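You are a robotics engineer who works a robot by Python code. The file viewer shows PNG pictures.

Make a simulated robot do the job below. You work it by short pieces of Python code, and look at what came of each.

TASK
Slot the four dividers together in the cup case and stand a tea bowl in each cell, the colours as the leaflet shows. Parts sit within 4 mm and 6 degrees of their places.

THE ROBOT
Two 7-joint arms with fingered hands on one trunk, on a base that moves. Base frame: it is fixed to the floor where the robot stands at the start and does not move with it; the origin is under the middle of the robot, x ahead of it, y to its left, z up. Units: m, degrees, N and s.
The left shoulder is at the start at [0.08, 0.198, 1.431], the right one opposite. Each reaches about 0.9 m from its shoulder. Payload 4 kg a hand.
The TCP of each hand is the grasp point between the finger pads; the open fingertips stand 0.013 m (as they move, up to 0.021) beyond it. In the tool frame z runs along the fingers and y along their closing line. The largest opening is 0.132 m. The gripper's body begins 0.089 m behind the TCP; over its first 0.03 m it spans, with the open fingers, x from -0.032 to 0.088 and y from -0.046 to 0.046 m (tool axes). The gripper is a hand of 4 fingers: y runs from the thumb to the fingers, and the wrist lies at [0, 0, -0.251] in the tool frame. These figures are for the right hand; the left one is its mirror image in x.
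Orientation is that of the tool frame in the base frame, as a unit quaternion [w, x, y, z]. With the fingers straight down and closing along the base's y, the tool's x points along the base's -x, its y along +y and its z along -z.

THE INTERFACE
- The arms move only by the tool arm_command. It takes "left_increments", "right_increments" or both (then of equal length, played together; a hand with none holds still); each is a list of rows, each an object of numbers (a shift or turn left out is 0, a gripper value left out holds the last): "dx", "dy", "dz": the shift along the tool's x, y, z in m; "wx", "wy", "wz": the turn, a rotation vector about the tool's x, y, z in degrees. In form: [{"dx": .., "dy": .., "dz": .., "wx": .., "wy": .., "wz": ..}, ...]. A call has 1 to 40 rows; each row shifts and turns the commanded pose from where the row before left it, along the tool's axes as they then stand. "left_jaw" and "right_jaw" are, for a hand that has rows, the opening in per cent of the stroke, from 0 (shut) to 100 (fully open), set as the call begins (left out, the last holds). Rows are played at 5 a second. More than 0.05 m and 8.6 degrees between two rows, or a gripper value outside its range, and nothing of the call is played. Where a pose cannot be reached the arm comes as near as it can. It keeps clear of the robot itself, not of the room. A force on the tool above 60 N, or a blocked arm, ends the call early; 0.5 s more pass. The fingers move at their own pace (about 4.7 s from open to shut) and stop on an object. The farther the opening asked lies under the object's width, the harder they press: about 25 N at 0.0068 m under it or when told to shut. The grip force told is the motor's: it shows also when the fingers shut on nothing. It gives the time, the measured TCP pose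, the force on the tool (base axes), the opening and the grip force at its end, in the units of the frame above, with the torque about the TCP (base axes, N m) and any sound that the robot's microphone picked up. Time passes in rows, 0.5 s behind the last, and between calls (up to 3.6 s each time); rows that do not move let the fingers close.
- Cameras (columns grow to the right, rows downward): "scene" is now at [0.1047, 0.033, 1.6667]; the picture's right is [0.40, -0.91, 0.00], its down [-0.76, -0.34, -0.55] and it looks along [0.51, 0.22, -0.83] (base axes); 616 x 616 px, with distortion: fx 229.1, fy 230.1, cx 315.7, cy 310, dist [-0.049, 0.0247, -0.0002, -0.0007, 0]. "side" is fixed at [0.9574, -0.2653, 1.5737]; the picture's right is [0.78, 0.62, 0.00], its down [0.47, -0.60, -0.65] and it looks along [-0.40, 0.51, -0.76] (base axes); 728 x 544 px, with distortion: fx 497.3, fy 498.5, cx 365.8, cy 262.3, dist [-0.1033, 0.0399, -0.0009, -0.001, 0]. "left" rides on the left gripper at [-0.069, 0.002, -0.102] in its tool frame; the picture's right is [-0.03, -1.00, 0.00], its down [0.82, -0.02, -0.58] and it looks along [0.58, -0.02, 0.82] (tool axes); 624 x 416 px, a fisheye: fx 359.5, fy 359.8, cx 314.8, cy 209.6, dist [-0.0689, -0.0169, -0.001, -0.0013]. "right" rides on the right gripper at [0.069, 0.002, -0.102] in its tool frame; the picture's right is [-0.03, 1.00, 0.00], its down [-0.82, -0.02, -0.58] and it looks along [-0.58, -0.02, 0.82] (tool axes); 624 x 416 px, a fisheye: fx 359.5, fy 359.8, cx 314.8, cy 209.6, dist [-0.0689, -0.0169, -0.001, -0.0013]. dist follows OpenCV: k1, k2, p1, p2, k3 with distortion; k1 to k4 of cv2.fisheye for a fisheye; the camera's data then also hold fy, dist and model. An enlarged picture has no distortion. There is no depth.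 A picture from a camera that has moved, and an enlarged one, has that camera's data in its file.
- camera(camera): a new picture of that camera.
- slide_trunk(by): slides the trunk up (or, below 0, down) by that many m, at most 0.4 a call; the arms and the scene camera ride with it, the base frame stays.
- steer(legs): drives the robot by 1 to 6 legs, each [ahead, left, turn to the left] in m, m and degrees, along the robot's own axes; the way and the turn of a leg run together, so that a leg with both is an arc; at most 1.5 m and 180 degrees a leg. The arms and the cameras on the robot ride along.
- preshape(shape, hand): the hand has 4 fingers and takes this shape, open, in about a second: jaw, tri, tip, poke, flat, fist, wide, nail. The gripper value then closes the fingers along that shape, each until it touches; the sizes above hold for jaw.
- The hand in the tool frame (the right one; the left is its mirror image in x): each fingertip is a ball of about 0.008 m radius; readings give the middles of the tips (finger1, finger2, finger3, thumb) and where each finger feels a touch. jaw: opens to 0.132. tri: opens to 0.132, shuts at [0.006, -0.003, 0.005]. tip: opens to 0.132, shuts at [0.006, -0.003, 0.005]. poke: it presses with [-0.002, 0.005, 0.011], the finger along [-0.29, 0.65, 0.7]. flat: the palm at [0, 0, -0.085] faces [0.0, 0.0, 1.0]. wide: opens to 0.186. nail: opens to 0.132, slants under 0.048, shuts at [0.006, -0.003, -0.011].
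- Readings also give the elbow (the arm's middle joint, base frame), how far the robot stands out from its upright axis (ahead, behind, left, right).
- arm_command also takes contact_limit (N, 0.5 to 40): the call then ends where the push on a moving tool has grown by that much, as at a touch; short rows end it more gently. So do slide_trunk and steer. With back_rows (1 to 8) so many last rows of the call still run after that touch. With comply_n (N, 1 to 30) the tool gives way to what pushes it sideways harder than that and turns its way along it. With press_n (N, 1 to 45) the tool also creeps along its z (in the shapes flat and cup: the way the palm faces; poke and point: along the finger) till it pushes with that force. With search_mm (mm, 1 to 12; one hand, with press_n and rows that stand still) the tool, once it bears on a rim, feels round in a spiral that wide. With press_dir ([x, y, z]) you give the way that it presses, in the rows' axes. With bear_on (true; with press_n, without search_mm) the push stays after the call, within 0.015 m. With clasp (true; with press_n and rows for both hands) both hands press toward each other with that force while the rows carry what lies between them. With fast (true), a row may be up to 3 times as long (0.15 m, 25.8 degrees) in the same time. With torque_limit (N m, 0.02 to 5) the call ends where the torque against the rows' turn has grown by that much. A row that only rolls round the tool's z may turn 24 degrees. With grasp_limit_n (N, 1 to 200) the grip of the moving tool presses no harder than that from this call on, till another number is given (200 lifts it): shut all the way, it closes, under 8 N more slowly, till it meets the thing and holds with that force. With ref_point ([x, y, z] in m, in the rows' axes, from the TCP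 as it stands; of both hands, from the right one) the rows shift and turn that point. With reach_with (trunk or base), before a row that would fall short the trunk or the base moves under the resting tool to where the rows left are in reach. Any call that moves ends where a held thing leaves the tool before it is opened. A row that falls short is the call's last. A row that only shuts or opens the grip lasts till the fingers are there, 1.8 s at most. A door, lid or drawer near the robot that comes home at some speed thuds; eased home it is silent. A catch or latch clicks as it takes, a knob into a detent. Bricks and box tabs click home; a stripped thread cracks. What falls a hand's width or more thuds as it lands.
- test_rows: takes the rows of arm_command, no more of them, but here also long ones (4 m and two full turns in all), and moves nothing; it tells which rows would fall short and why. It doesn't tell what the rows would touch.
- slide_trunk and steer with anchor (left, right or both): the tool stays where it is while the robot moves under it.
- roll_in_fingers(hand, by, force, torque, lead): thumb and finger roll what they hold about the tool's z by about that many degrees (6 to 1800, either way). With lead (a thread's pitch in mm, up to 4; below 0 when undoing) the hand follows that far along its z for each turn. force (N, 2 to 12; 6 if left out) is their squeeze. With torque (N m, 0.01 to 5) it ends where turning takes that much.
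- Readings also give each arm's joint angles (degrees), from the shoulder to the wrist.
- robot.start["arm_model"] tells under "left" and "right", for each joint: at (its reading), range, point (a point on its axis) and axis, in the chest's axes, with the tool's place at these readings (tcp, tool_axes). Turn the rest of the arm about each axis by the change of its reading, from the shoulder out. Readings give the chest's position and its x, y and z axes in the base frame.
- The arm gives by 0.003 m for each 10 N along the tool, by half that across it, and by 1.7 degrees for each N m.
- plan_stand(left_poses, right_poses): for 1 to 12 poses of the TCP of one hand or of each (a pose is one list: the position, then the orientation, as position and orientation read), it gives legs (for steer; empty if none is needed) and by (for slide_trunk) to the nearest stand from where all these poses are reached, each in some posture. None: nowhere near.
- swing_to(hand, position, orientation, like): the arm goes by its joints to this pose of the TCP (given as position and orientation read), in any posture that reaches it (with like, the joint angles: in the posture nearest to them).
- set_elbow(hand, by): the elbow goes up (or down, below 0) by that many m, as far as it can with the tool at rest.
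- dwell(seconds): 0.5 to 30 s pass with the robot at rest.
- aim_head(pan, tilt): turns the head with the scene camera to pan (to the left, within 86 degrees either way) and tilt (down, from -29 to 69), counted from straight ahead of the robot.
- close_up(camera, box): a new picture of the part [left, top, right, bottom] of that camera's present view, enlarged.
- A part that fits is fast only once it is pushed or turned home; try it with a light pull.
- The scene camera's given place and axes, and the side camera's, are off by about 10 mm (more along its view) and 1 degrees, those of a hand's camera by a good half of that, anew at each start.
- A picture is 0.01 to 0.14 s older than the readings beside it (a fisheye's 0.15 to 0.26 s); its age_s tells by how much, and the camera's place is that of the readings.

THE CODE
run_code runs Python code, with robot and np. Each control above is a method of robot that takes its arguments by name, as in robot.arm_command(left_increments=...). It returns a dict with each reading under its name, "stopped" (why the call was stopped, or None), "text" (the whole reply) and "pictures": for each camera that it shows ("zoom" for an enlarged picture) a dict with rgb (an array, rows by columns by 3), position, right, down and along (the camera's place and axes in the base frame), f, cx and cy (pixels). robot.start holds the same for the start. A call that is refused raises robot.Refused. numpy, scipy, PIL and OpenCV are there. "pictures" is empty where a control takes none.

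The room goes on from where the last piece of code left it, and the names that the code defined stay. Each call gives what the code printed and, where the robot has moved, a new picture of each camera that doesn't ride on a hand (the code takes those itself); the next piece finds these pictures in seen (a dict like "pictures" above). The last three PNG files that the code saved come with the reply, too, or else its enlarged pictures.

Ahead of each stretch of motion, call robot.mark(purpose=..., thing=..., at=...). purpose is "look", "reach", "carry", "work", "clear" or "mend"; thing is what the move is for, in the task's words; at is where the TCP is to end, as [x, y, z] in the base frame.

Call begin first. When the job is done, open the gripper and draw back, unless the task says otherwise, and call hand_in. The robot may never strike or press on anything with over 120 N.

Request:
begin()

```text
The code runs in /workdir/runs/start0.
clock: 0.0
left_position: [0.3546, 0.3473, 1.0426]
left_orientation: [0.001, 0.0, 1.0, 0.0]
left_ft_force: [1.1, -0.6, -0.4]
left_wrist_torque: [-0.01, 0.03, -0.03]
left_width: 0.1318
left_grip_force: 0.0
left_shape: jaw
left_fingertips: [[-0.0179, 0.0742, 0.0039], [0.0179, 0.0737, 0.006], [0.0181, -0.074, 0.0049], [-0.0182, -0.0736, 0.0051]]
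left_joint angles: [28.6, -43.1, 82.1, 75.6, 64.0, -152.7, 125.4]
left_elbow: [0.0963, 0.2059, 1.2011]
right_position: [0.4556, -0.0469, 1.0436]
right_orientation: [-0.001, 0.0, 1.0, 0.0]
right_ft_force: [-0.1, -0.5, 0.4]
right_wrist_torque: [0.03, -0.02, 0.01]
right_width: 0.1316
right_grip_force: 0.1
right_shape: jaw
right_fingertips: [[0.0184, 0.0735, 0.0049], [-0.018, 0.075, 0.0047], [-0.0178, -0.074, 0.0051], [0.0182, -0.0739, 0.0042]]
right_joint angles: [-21.8, -13.4, 65.0, 65.1, 110.3, 159.1, 42.1]
right_elbow: [0.1877, -0.1571, 1.1895]
trunk travel left (down, up): [-0.84, 0.0]
robot x, y, heading: [0.0038, 0.0032, -0.1]
stands out: [0.518, 0.275, 0.431, 0.285]
chest position: [0.0027, 0.0018, 1.4313]
chest axes: [[1.0, 0.0, -0.0015], [0.0, 1.0, -0.0006], [0.0015, 0.0006, 1.0]]
head pan, tilt: [23.8, 56.3]
at 0 s; pictures: scene, side
```

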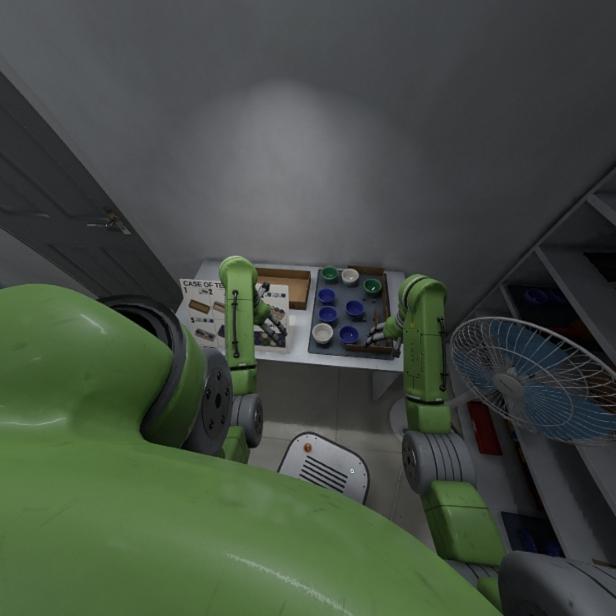

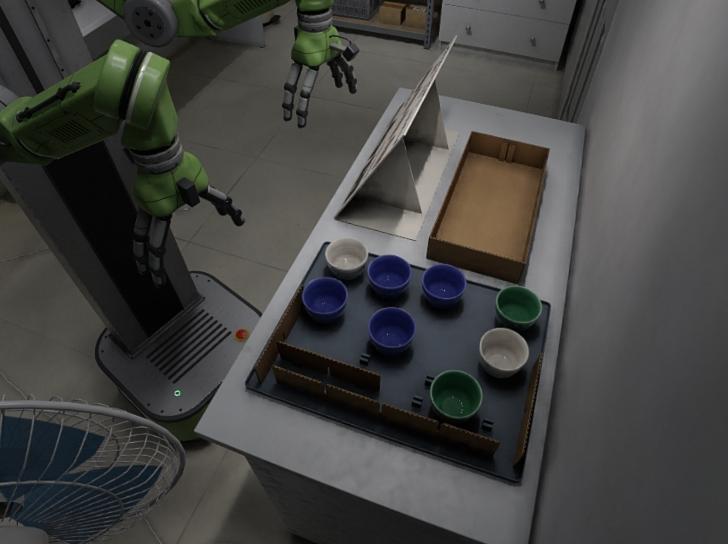

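```python
import json
print({k:v for k,v in robot.start.items() if k not in('pictures','text')})
for k,p in robot.start['pictures'].items():
    print(k,{a:b for a,b in p.items() if a!='rgb'})
r1=robot.close_up(camera='scene',box=[170,255,300,365])
r2=robot.close_up(camera='scene',box=[295,255,410,370])
r3=robot.close_up(camera='side',box=[230,230,570,500])
```

```text
{'stopped': None, 'clock': 0.0, 'left_position': [0.3546, 0.3473, 1.0426], 'left_orientation': [0.001, 0.0, 1.0, 0.0], 'left_ft_force': [1.1, -0.6, -0.4], 'left_wrist_torque': [-0.01, 0.03, -0.03], 'left_width': 0.1318, 'left_grip_force': 0.0, 'left_shape': 'jaw', 'left_fingertips': [[-0.0179, 0.0742, 0.0039], [0.0179, 0.0737, 0.006], [0.0181, -0.074, 0.0049], [-0.0182, -0.0736, 0.0051]], 'left_joint angles': [28.6, -43.1, 82.1, 75.6, 64.0, -152.7, 125.4], 'left_elbow': [0.0963, 0.2059, 1.2011], 'right_position': [0.4556, -0.0469, 1.0436], 'right_orientation': [-0.001, 0.0, 1.0, 0.0], 'right_ft_force': [-0.1, -0.5, 0.4], 'right_wrist_torque': [0.03, -0.02, 0.01], 'right_width': 0.1316, 'right_grip_force': 0.1, 'right_shape': 'jaw', 'right_fingertips': [[0.0184, 0.0735, 0.0049], [-0.018, 0.075, 0.0047], [-0.0178, -0.074, 0.0051], [0.0182, -0.0739, 0.0042]], 'right_joint angles': [-21.8, -13.4, 65.0, 65.1, 110.3, 159.1, 42.1], 'right_elbow': [0.1877, -0.1571, 1.1895], 'trunk travel left (down, up)': [-0.84, 0.0], 'robot x, y, heading': [0.0038, 0.0032, -0.1], 'stands out': [0.518, 0.275, 0.431, 0.285], 'chest position': [0.0027, 0.0018, 1.4313], 'chest axes': [[1.0, 0.0, -0.0015], [0.0, 1.0, -0.0006], [0.0015, 0.0006, 1.0]], 'head pan, tilt': [23.8, 56.3], 'arm_model': {'left': {'at': [28.57, -43.08, 82.14, 75.64, 64.02, -152.67, 125.43], 'range': [[-107.0, 107.0], [-66.0, 124.0], [-26.0, 95.0], [2.0, 147.0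], [-164.0, 164.0], [-164.0, 164.0], [-172.0, 172.0]], 'point': [[0.0778, 0.1966, 0.1004], [0.0779, 0.1967, 0.0004], [-0.0226, 0.1419, -0.1225], [0.095, 0.206, -0.23], [0.1862, 0.2556, -0.2217], [0.3516, 0.3457, -0.1347], [0.3518, 0.3458, -0.2047]], 'axis': [[-0.0015, -0.0006, 1.0], [0.4783, -0.8782, 0.0002], [0.4783, -0.8782, 0.0002], [0.4783, -0.8782, 0.0002], [-0.7972, -0.4343, -0.4193], [-0.504, -0.7064, 0.497], [-0.0029, -0.0024, 1.0]], 'slides': [False, False, False, False, False, False, False], 'tcp': [0.3523, 0.3463, -0.3861], 'tool_axes': [[-1.0, 0.0009, -0.0029], [0.0009, 1.0, 0.0024], [0.0029, 0.0024, -1.0]]}, 'right': {'at': [-21.78, -13.36, 65.03, 65.11, 110.27, 159.06, 42.06], 'range': [[-107.0, 107.0], [-66.0, 124.0], [-26.0, 95.0], [2.0, 147.0], [-164.0, 164.0], [-164.0, 164.0], [-172.0, 172.0]], 'point': [[0.0778, -0.1984, 0.1002], [0.0779, -0.1984, 0.0001], [0.0421, -0.2127, -0.1633], [0.1853, -0.1555, -0.239], [0.2813, -0.1171, -0.227], [0.4532, -0.0485, -0.1332], [0.4533, -0.0484, -0.2032]], 'axis': [[0.0015, 0.0006, -1.0], [0.371, -0.9286, 0.0], [0.371, -0.9286, 0.0], [0.371, -0.9286, 0.0], [0.8284, 0.331, 0.4519], [0.6439, 0.5804, -0.4986], [0.0019, 0.0007, -1.0]], 'slides': [False, False, False, False, False, False, False], 'tcp': [0.4537, -0.0483, -0.3846], 'tool_axes': [[-1.0, 0.0001, -0.0019], [0.0001, 1.0, 0.0007], [0.0019, 0.0007, -1.0]]}}}
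scene {'position': array([0.1047, 0.033 , 1.6667]), 'right': array([ 0.4042, -0.9147,  0.    ]), 'down': array([-0.7619, -0.3366, -0.5533]), 'along': array([ 0.5061,  0.2237, -0.833 ]), 'f': 229.1, 'cx': 315.7, 'cy': 310.0, 'fy': 230.1, 'dist': array([-0.049 ,  0.0247, -0.0002, -0.0007,  0.    ]), 'model': 'radial', 'age_s': 0.106}
right {'position': array([ 0.3876, -0.046 ,  1.146 ]), 'right': array([ 0.0264,  0.9997, -0.0019]), 'down': array([ 0.8163, -0.0204,  0.5774]), 'along': array([ 0.5771, -0.0168, -0.8165]), 'f': 359.5, 'cx': 314.8, 'cy': 209.6, 'fy': 359.8, 'dist': array([-0.0689, -0.0169, -0.001 , -0.0013]), 'model': 'fisheye', 'age_s': 0.2}
left {'position': array([0.4246, 0.3488, 1.1447]), 'right': array([ 2.370e-02, -9.997e-01, -8.000e-04]), 'down': array([-0.8164, -0.0198,  0.5772]), 'along': array([-0.577 , -0.0129, -0.8166]), 'f': 359.5, 'cx': 314.8, 'cy': 209.6, 'fy': 359.8, 'dist': array([-0.0689, -0.0169, -0.001 , -0.0013]), 'model': 'fisheye', 'age_s': 0.201}
side {'position': array([ 0.9574, -0.2653,  1.5737]), 'right': array([0.7844, 0.6202, 0.    ]), 'down': array([ 0.4716, -0.5965, -0.6494]), 'along': array([-0.4028,  0.5095, -0.7604]), 'f': 497.3, 'cx': 365.8, 'cy': 262.3, 'fy': 498.5, 'dist': array([-0.1033,  0.0399, -0.0009, -0.001 ,  0.    ]), 'model': 'radial', 'age_s': 0.098}
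at 0 s; pictures: 002_zoom.png, 003_zoom.png, 004_zoom.png
```

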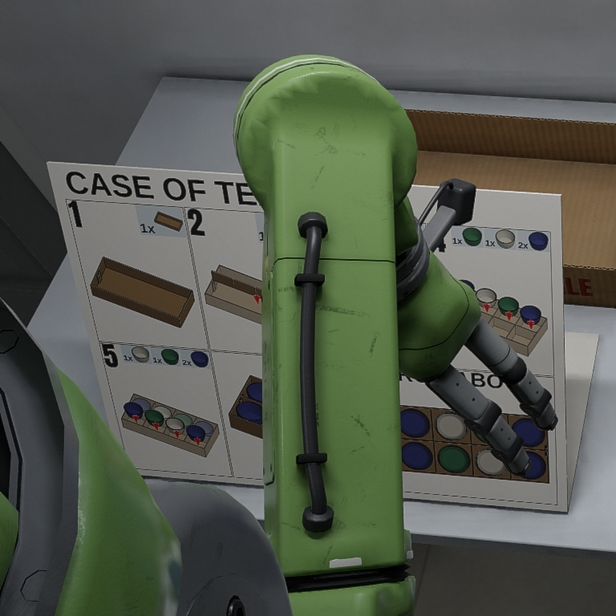

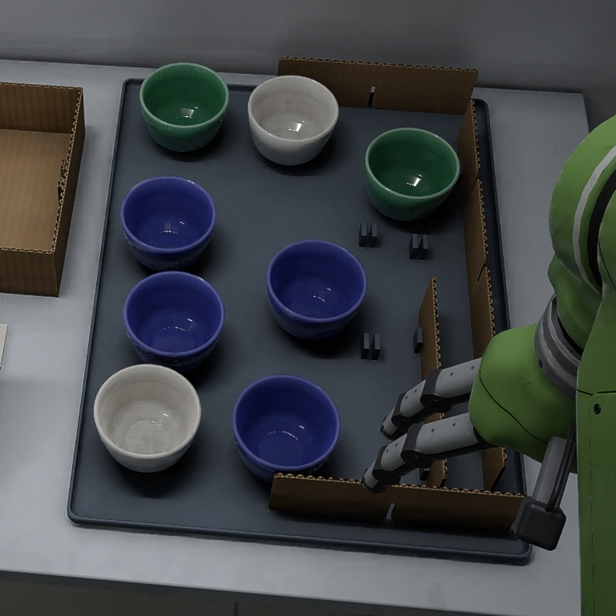

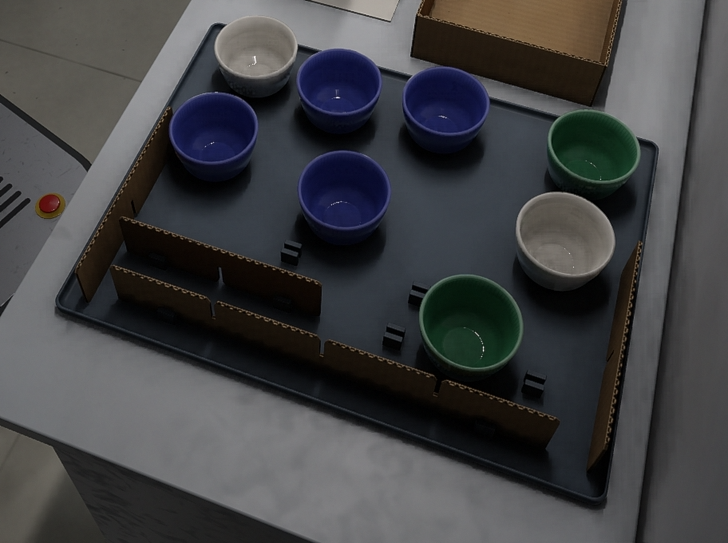

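```python
from PIL import Image
import cv2
def save(p,name,scale=1):
    im=Image.fromarray(p['rgb'] if isinstance(p,dict) else p)
    if scale!=1: im=im.resize((int(im.width*scale),int(im.height*scale)),Image.LANCZOS)
    im.save(name)
a=robot.camera(camera='left'); b=robot.camera(camera='right')
print(a['pictures'].keys())
save(a['pictures']['left'],'l.png',1.5); save(b['pictures']['right'],'r.png',1.5)
r4=robot.close_up(camera='side',box=[400,115,600,295])
save(r4['pictures']['zoom'],'z.png',1.5)
print({k:v for k,v in r4['pictures']['zoom'].items() if k!='rgb'}, r4['pictures']['zoom']['rgb'].shape)
print(r4['text'])
```

```text
dict_keys(['left'])
{'position': array([ 0.9574, -0.2653,  1.5737]), 'right': array([0.7844, 0.6202, 0.    ]), 'down': array([ 0.4716, -0.5965, -0.6494]), 'along': array([-0.4028,  0.5095, -0.7604]), 'f': 1460.1, 'cx': -41.1, 'cy': 444.3, 'age_s': 0.098} (543, 728, 3)
2.94 times; it has an f, cx and cy of its own
at 0 s; pictures: l.png, r.png, z.png
```

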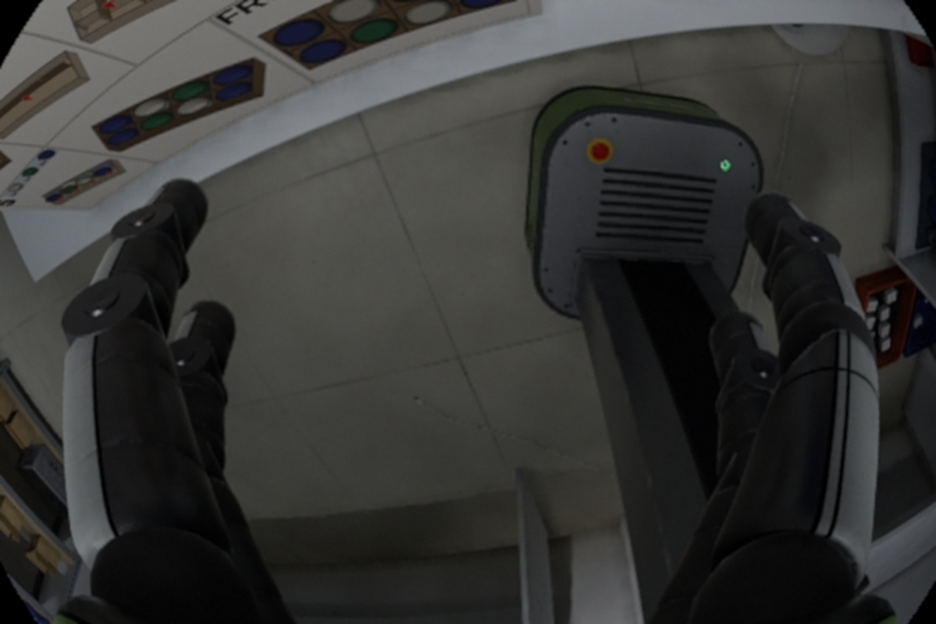

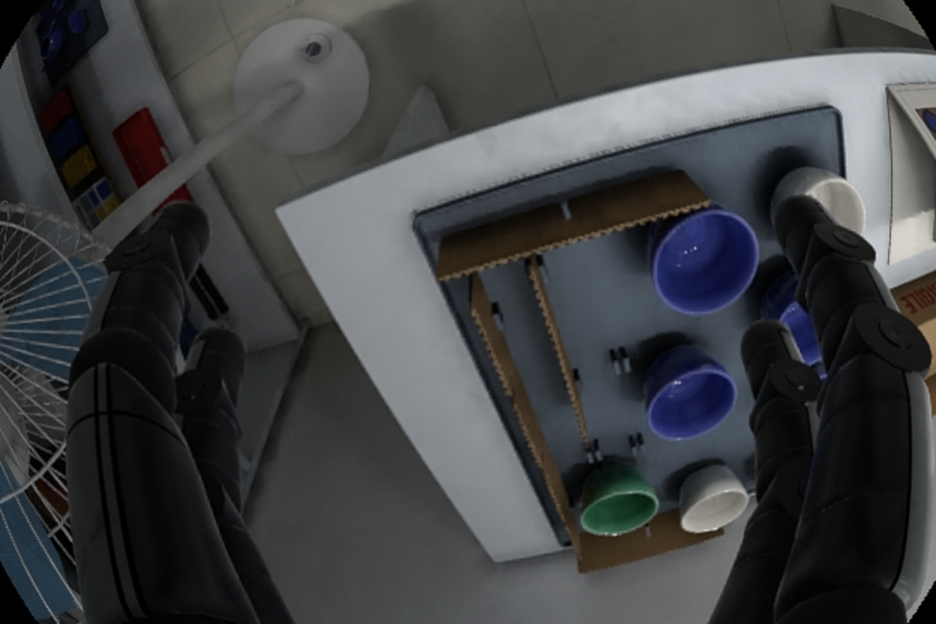

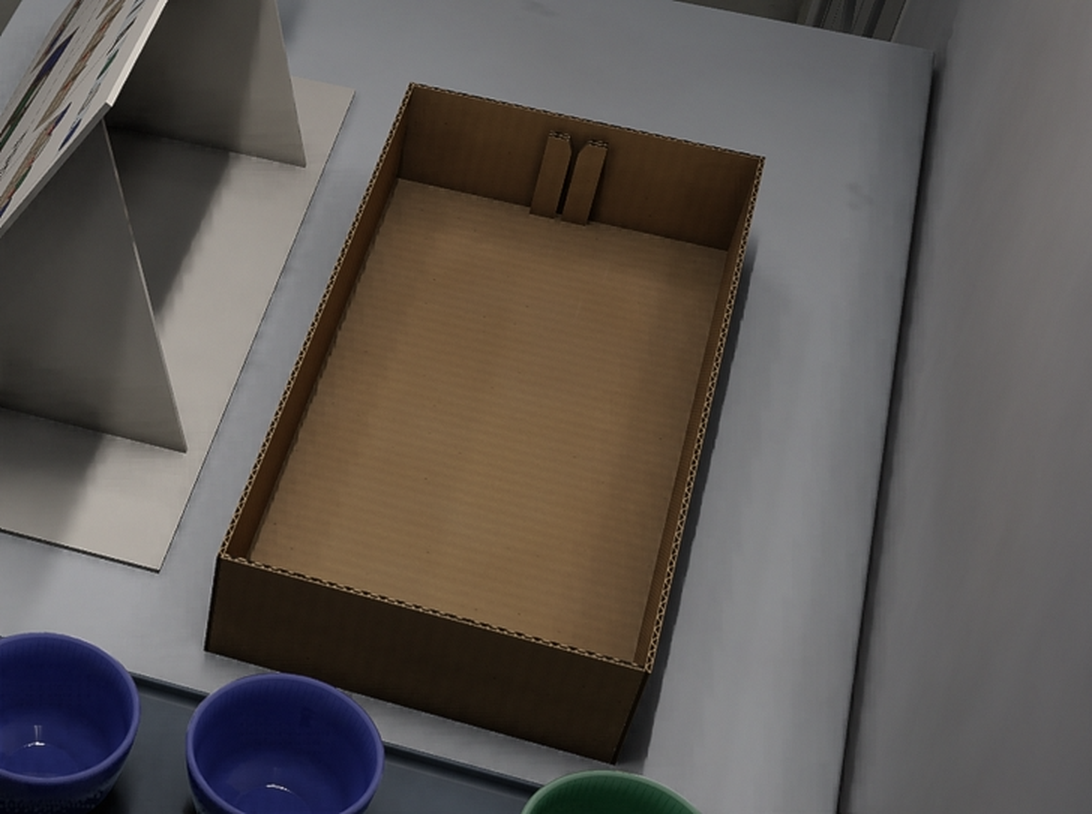

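```python
z1=robot.close_up(camera='scene',box=[245,285,300,345])['pictures']['zoom']; save(z1,'z1.png',1.5)
z2=robot.close_up(camera='scene',box=[245,315,300,360])['pictures']['zoom']; save(z2,'z2.png',1.5)
z3=robot.close_up(camera='left',box=[0,0,380,160])['pictures']['zoom']; save(z3,'z3.png',2)
```

```text
at 0 s; pictures: z1.png, z2.png, z3.png
```

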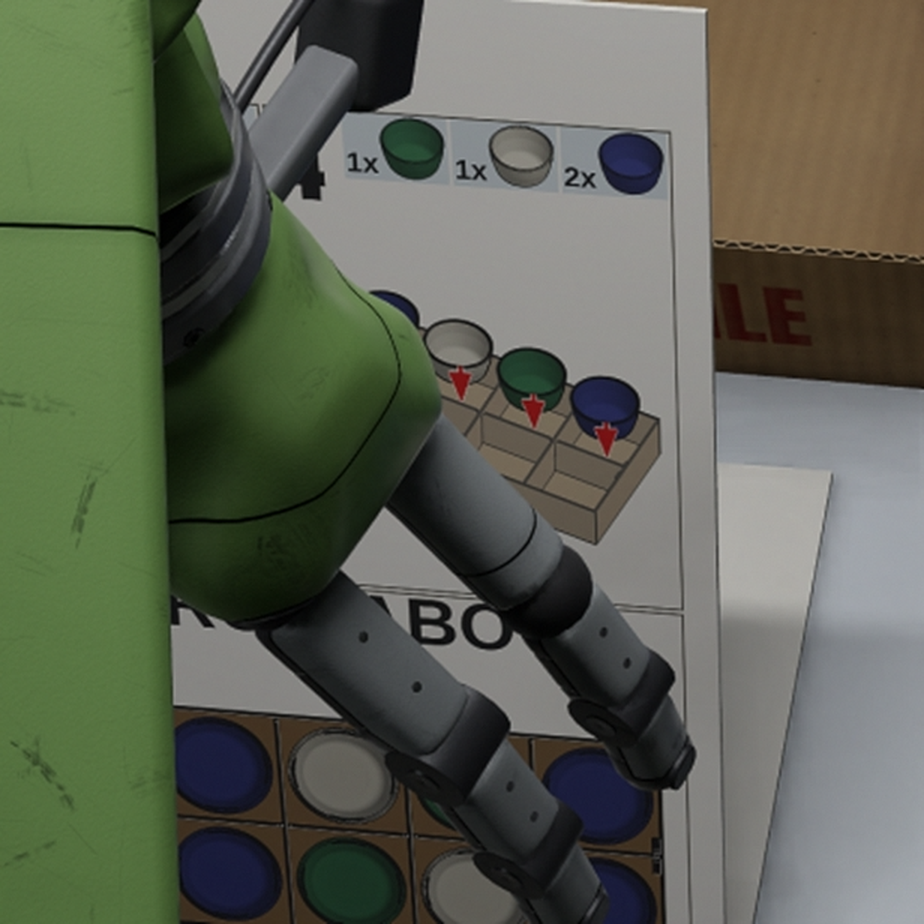

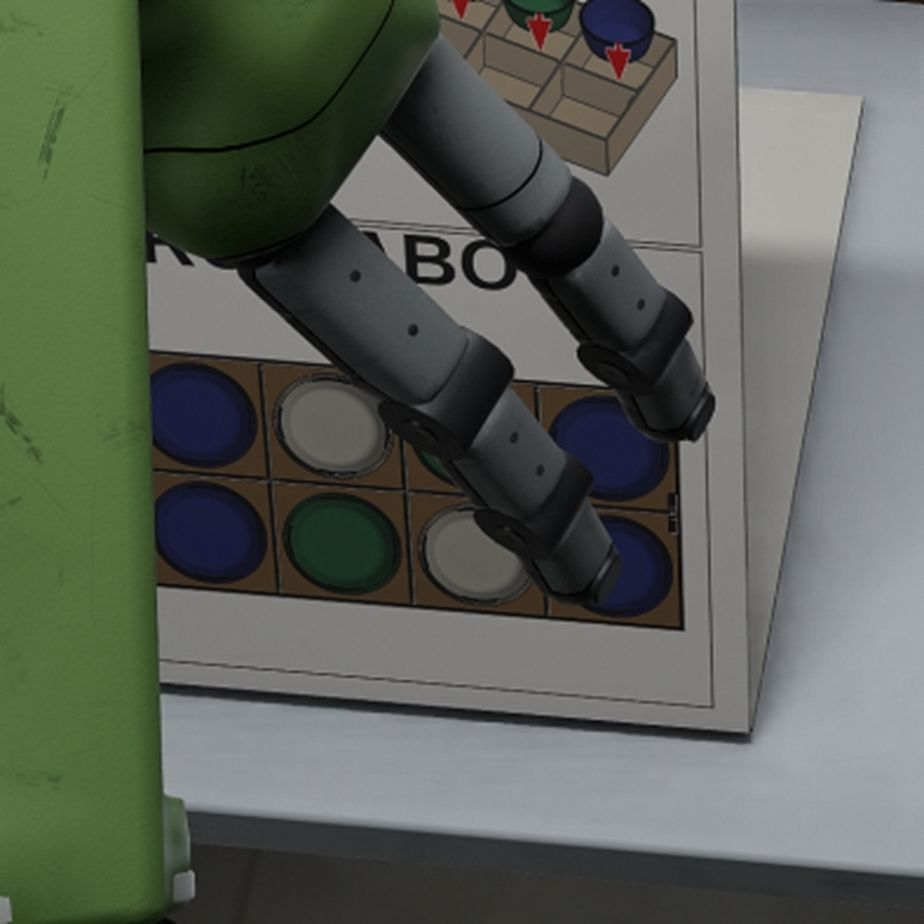

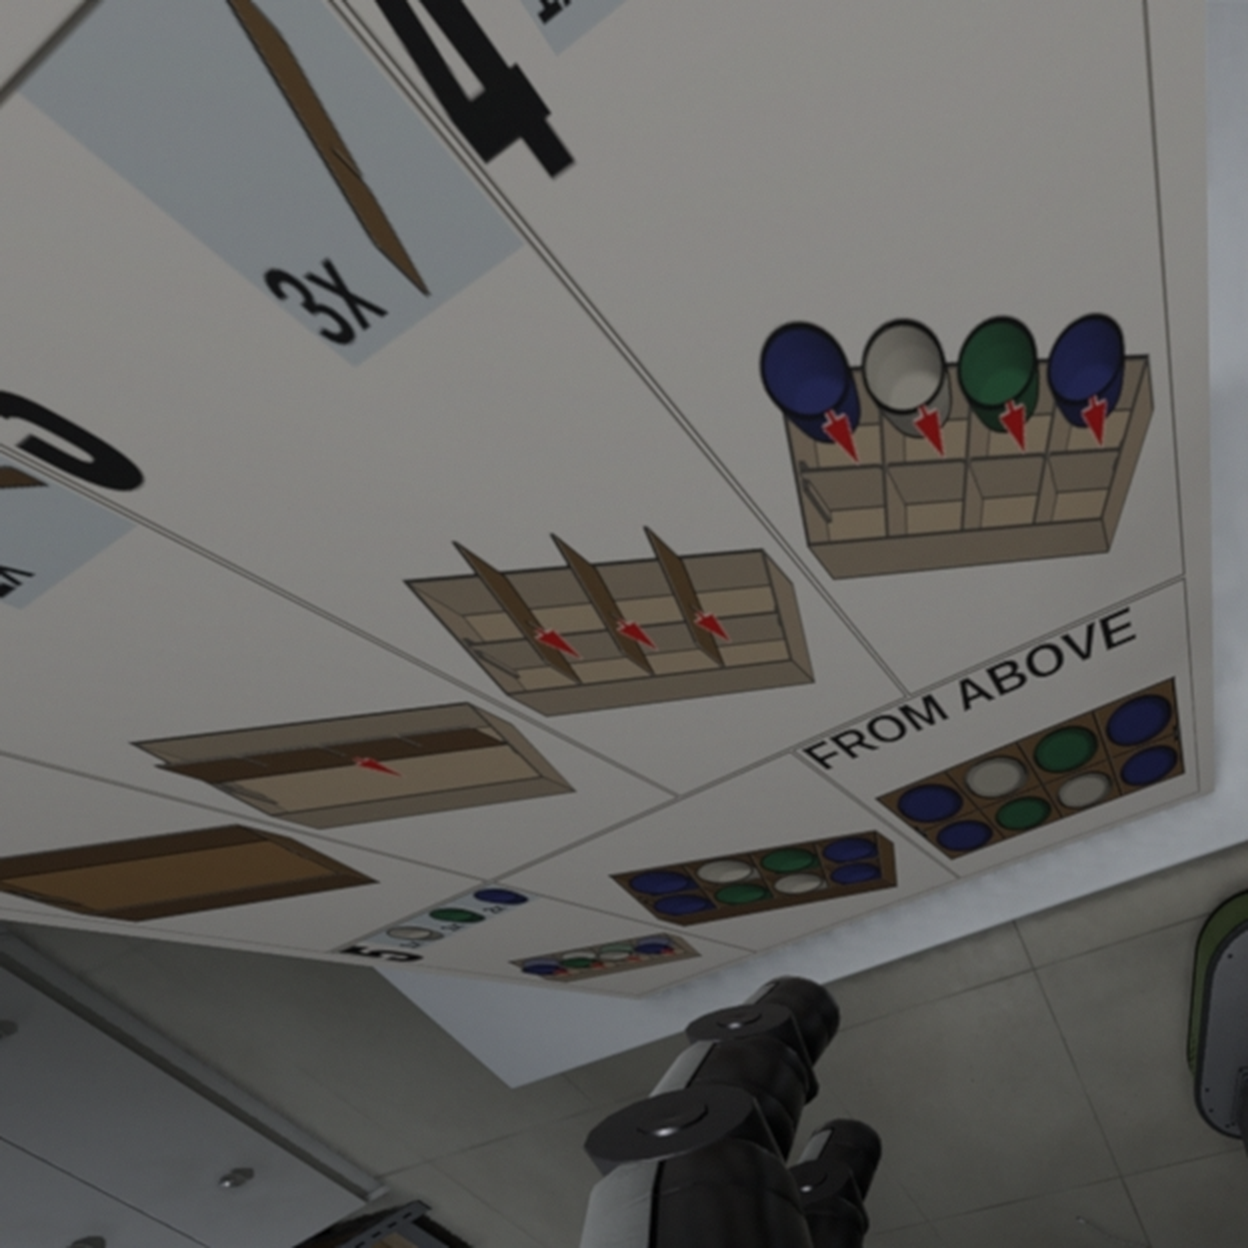

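```python
from scipy.spatial.transform import Rotation as Rot
from scipy.optimize import least_squares
from PIL import ImageDraw
np.set_printoptions(precision=4,suppress=True,linewidth=150)
def camR(p): 
    R=np.array([p['right'],p['down'],p['along']]).T
    U,_,V=np.linalg.svd(R); return U@V
def ray_cam(p,u,v):
    K=np.array([[p['f'],0,p['cx']],[0,p.get('fy',p['f']),p['cy']],[0,0,1]])
    pt=np.array([[[u,v]]],float)
    if p.get('model')=='fisheye':
        x=cv2.fisheye.undistortPoints(pt,K,np.array(p['dist'],float))[0,0]
    elif p.get('model')=='radial':
        x=cv2.undistortPoints(pt,K,np.array(p['dist'],float))[0,0]
    else:
        x=np.array([(u-p['cx'])/p['f'],(v-p['cy'])/p['f']])
    d=np.array([x[0],x[1],1.]); return d/np.linalg.norm(d)
def ray(p,u,v): return np.array(p['position']),camR(p)@ray_cam(p,u,v)
def onz(p,u,v,z):
    o,d=ray(p,u,v); return o+d*(z-o[2])/d[2]
def proj(p,X):
    X=np.atleast_2d(X).astype(float)
    Xc=(X-np.array(p['position']))@camR(p)
    K=np.array([[p['f'],0,p['cx']],[0,p.get('fy',p['f']),p['cy']],[0,0,1]])
    if p.get('model')=='fisheye':
        return cv2.fisheye.projectPoints(Xc[None],np.zeros(3),np.zeros(3),K,np.array(p['dist'],float))[0][0]
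    if p.get('model')=='radial':
        return cv2.projectPoints(Xc,np.zeros(3),np.zeros(3),K,np.array(p['dist'],float))[0][:,0]
    return (Xc/Xc[:,2:])[:,:2]*p['f']+[p['cx'],p['cy']]
def tri(rays):
    A=np.zeros((3,3));b=np.zeros(3)
    for o,d in rays:
        M=np.eye(3)-np.outer(d,d);A+=M;b+=M@o
    X=np.linalg.solve(A,b)
    return X,[round(float(np.linalg.norm(np.cross(X-o,d))),4) for o,d in rays]
def zoom(cam,box): return robot.close_up(camera=cam,box=[int(x) for x in box])['pictures']['zoom']
S=robot.start['pictures']
pts={'case_far_right':[('scene',310,271),('side',525,263)],
'case_near_right':[('scene',306,302),('side',429,237)],
'table_far_right':[('scene',404,272),('right',330,374)],
'table_near_right':[('side',196,431),('right',184,140)],
'tray_near_left':[('scene',308,352),('side',326,242),('right',557,70)],
'leaf_top_right':[('scene',288,286),('side',403,136)],
'leaf_top_left':[('scene',179,279),('side',457,37)],
'leaf_bot_right':[('scene',290,351),('side',335,218)],
}
for k,v in pts.items(): print(k,*tri([ray(S[c],u,w) for c,u,w in v]))
Z={}
Z['sc_case']=zoom('scene',[250,255,325,330]); save(Z['sc_case'],'a.png',2)
Z['sd_div']=zoom('side',[240,280,400,420]); save(Z['sd_div'],'b.png',2)
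Z['sd_div2']=zoom('side',[375,335,555,490]); save(Z['sd_div2'],'c.png',2)
```

```text
case_far_right [0.8121 0.3863 0.8493] [0.0183, 0.0183]
case_near_right [0.6317 0.324  0.8548] [0.0184, 0.0184]
table_far_right [ 1.0008 -0.0437  0.8222] [0.0101, 0.0101]
table_near_right [ 0.5432 -0.1992  0.7826] [0.0038, 0.0038]
tray_near_left [0.4399 0.23   0.8013] [0.019, 0.0156, 0.0064]
leaf_top_right [0.5463 0.344  1.0447] [0.0144, 0.0144]
leaf_top_left [0.4192 0.7379 1.0421] [0.0188, 0.0188]
leaf_bot_right [0.4135 0.2943 0.8014] [0.0146, 0.0146]
at 0 s; pictures: a.png, b.png, c.png
```

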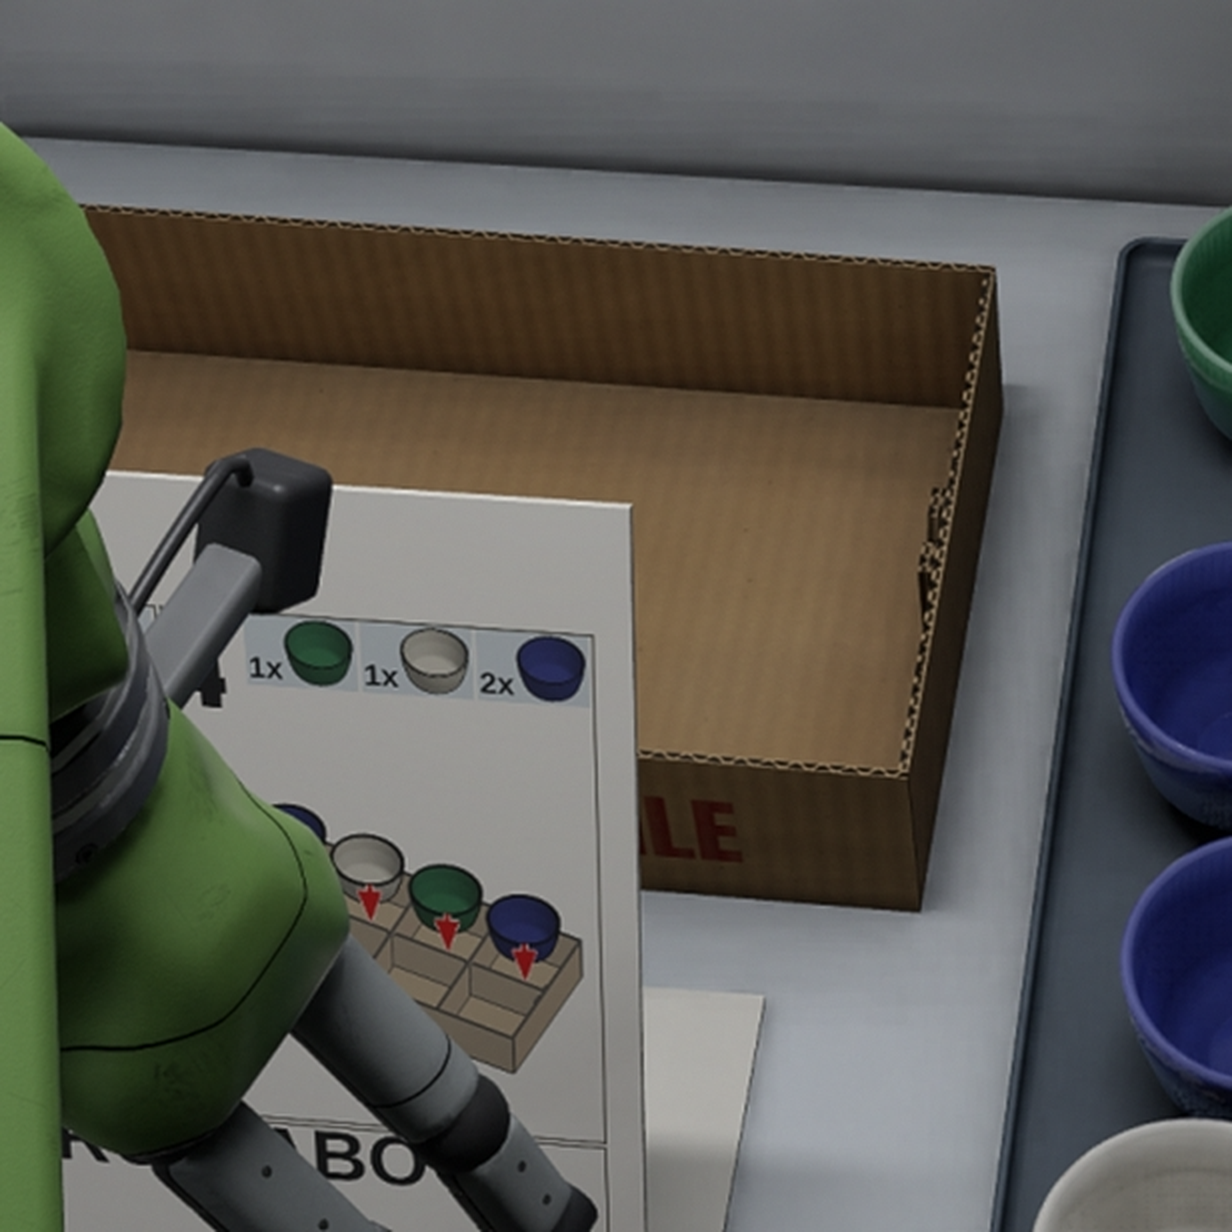

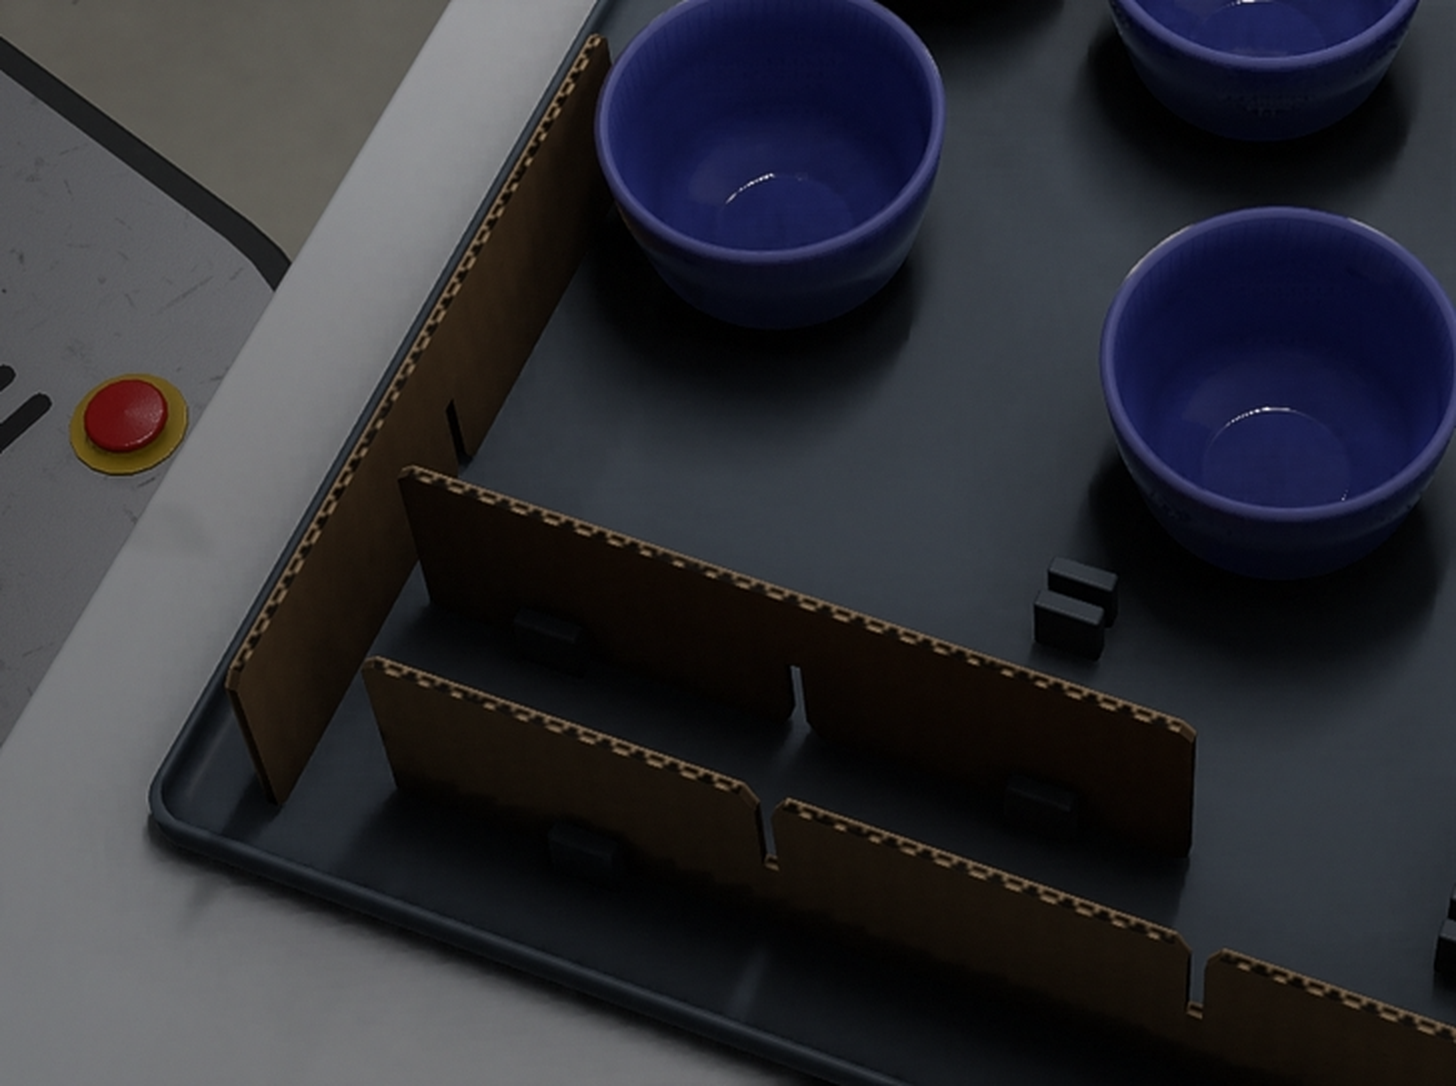

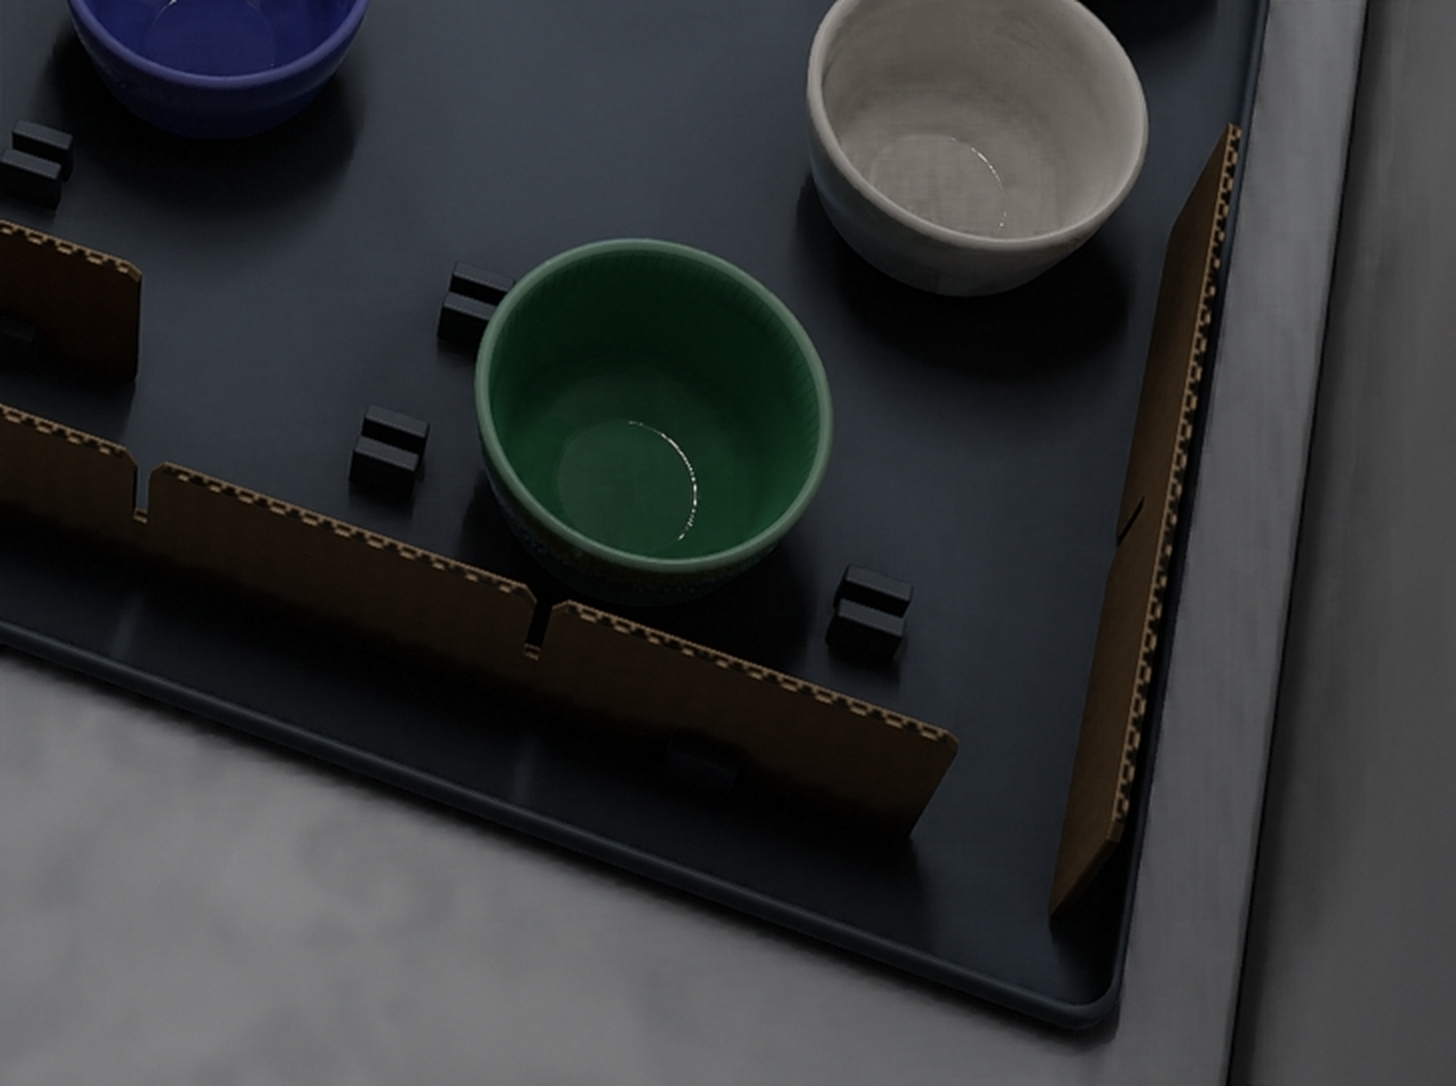

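```python
def gam(p,g=0.65):
    a=p['rgb'] if isinstance(p,dict) else p
    return (255*(a/255.)**g).astype(np.uint8)
Z['sd_case']=r4['pictures']['zoom']
Z['sc_near']=zoom('scene',[335,295,405,365]); save(gam(Z['sc_near']),'a.png',2)
Z['sc_far']=zoom('scene',[338,255,408,325]); save(gam(Z['sc_far']),'b.png',2)
Z['r_near']=zoom('right',[265,95,500,320]); save(gam(Z['r_near']),'c.png',2)
print({k:v for k,v in Z['r_near'].items() if k!='rgb'})
```

```text
{'position': array([ 0.3876, -0.046 ,  1.146 ]), 'right': array([ 0.0264,  0.9997, -0.0019]), 'down': array([ 0.8163, -0.0204,  0.5774]), 'along': array([ 0.5771, -0.0168, -0.8165]), 'f': 823.0, 'cx': 119.7, 'cy': 318.1, 'age_s': 0.2}
at 0 s; pictures: a.png, b.png, c.png
```

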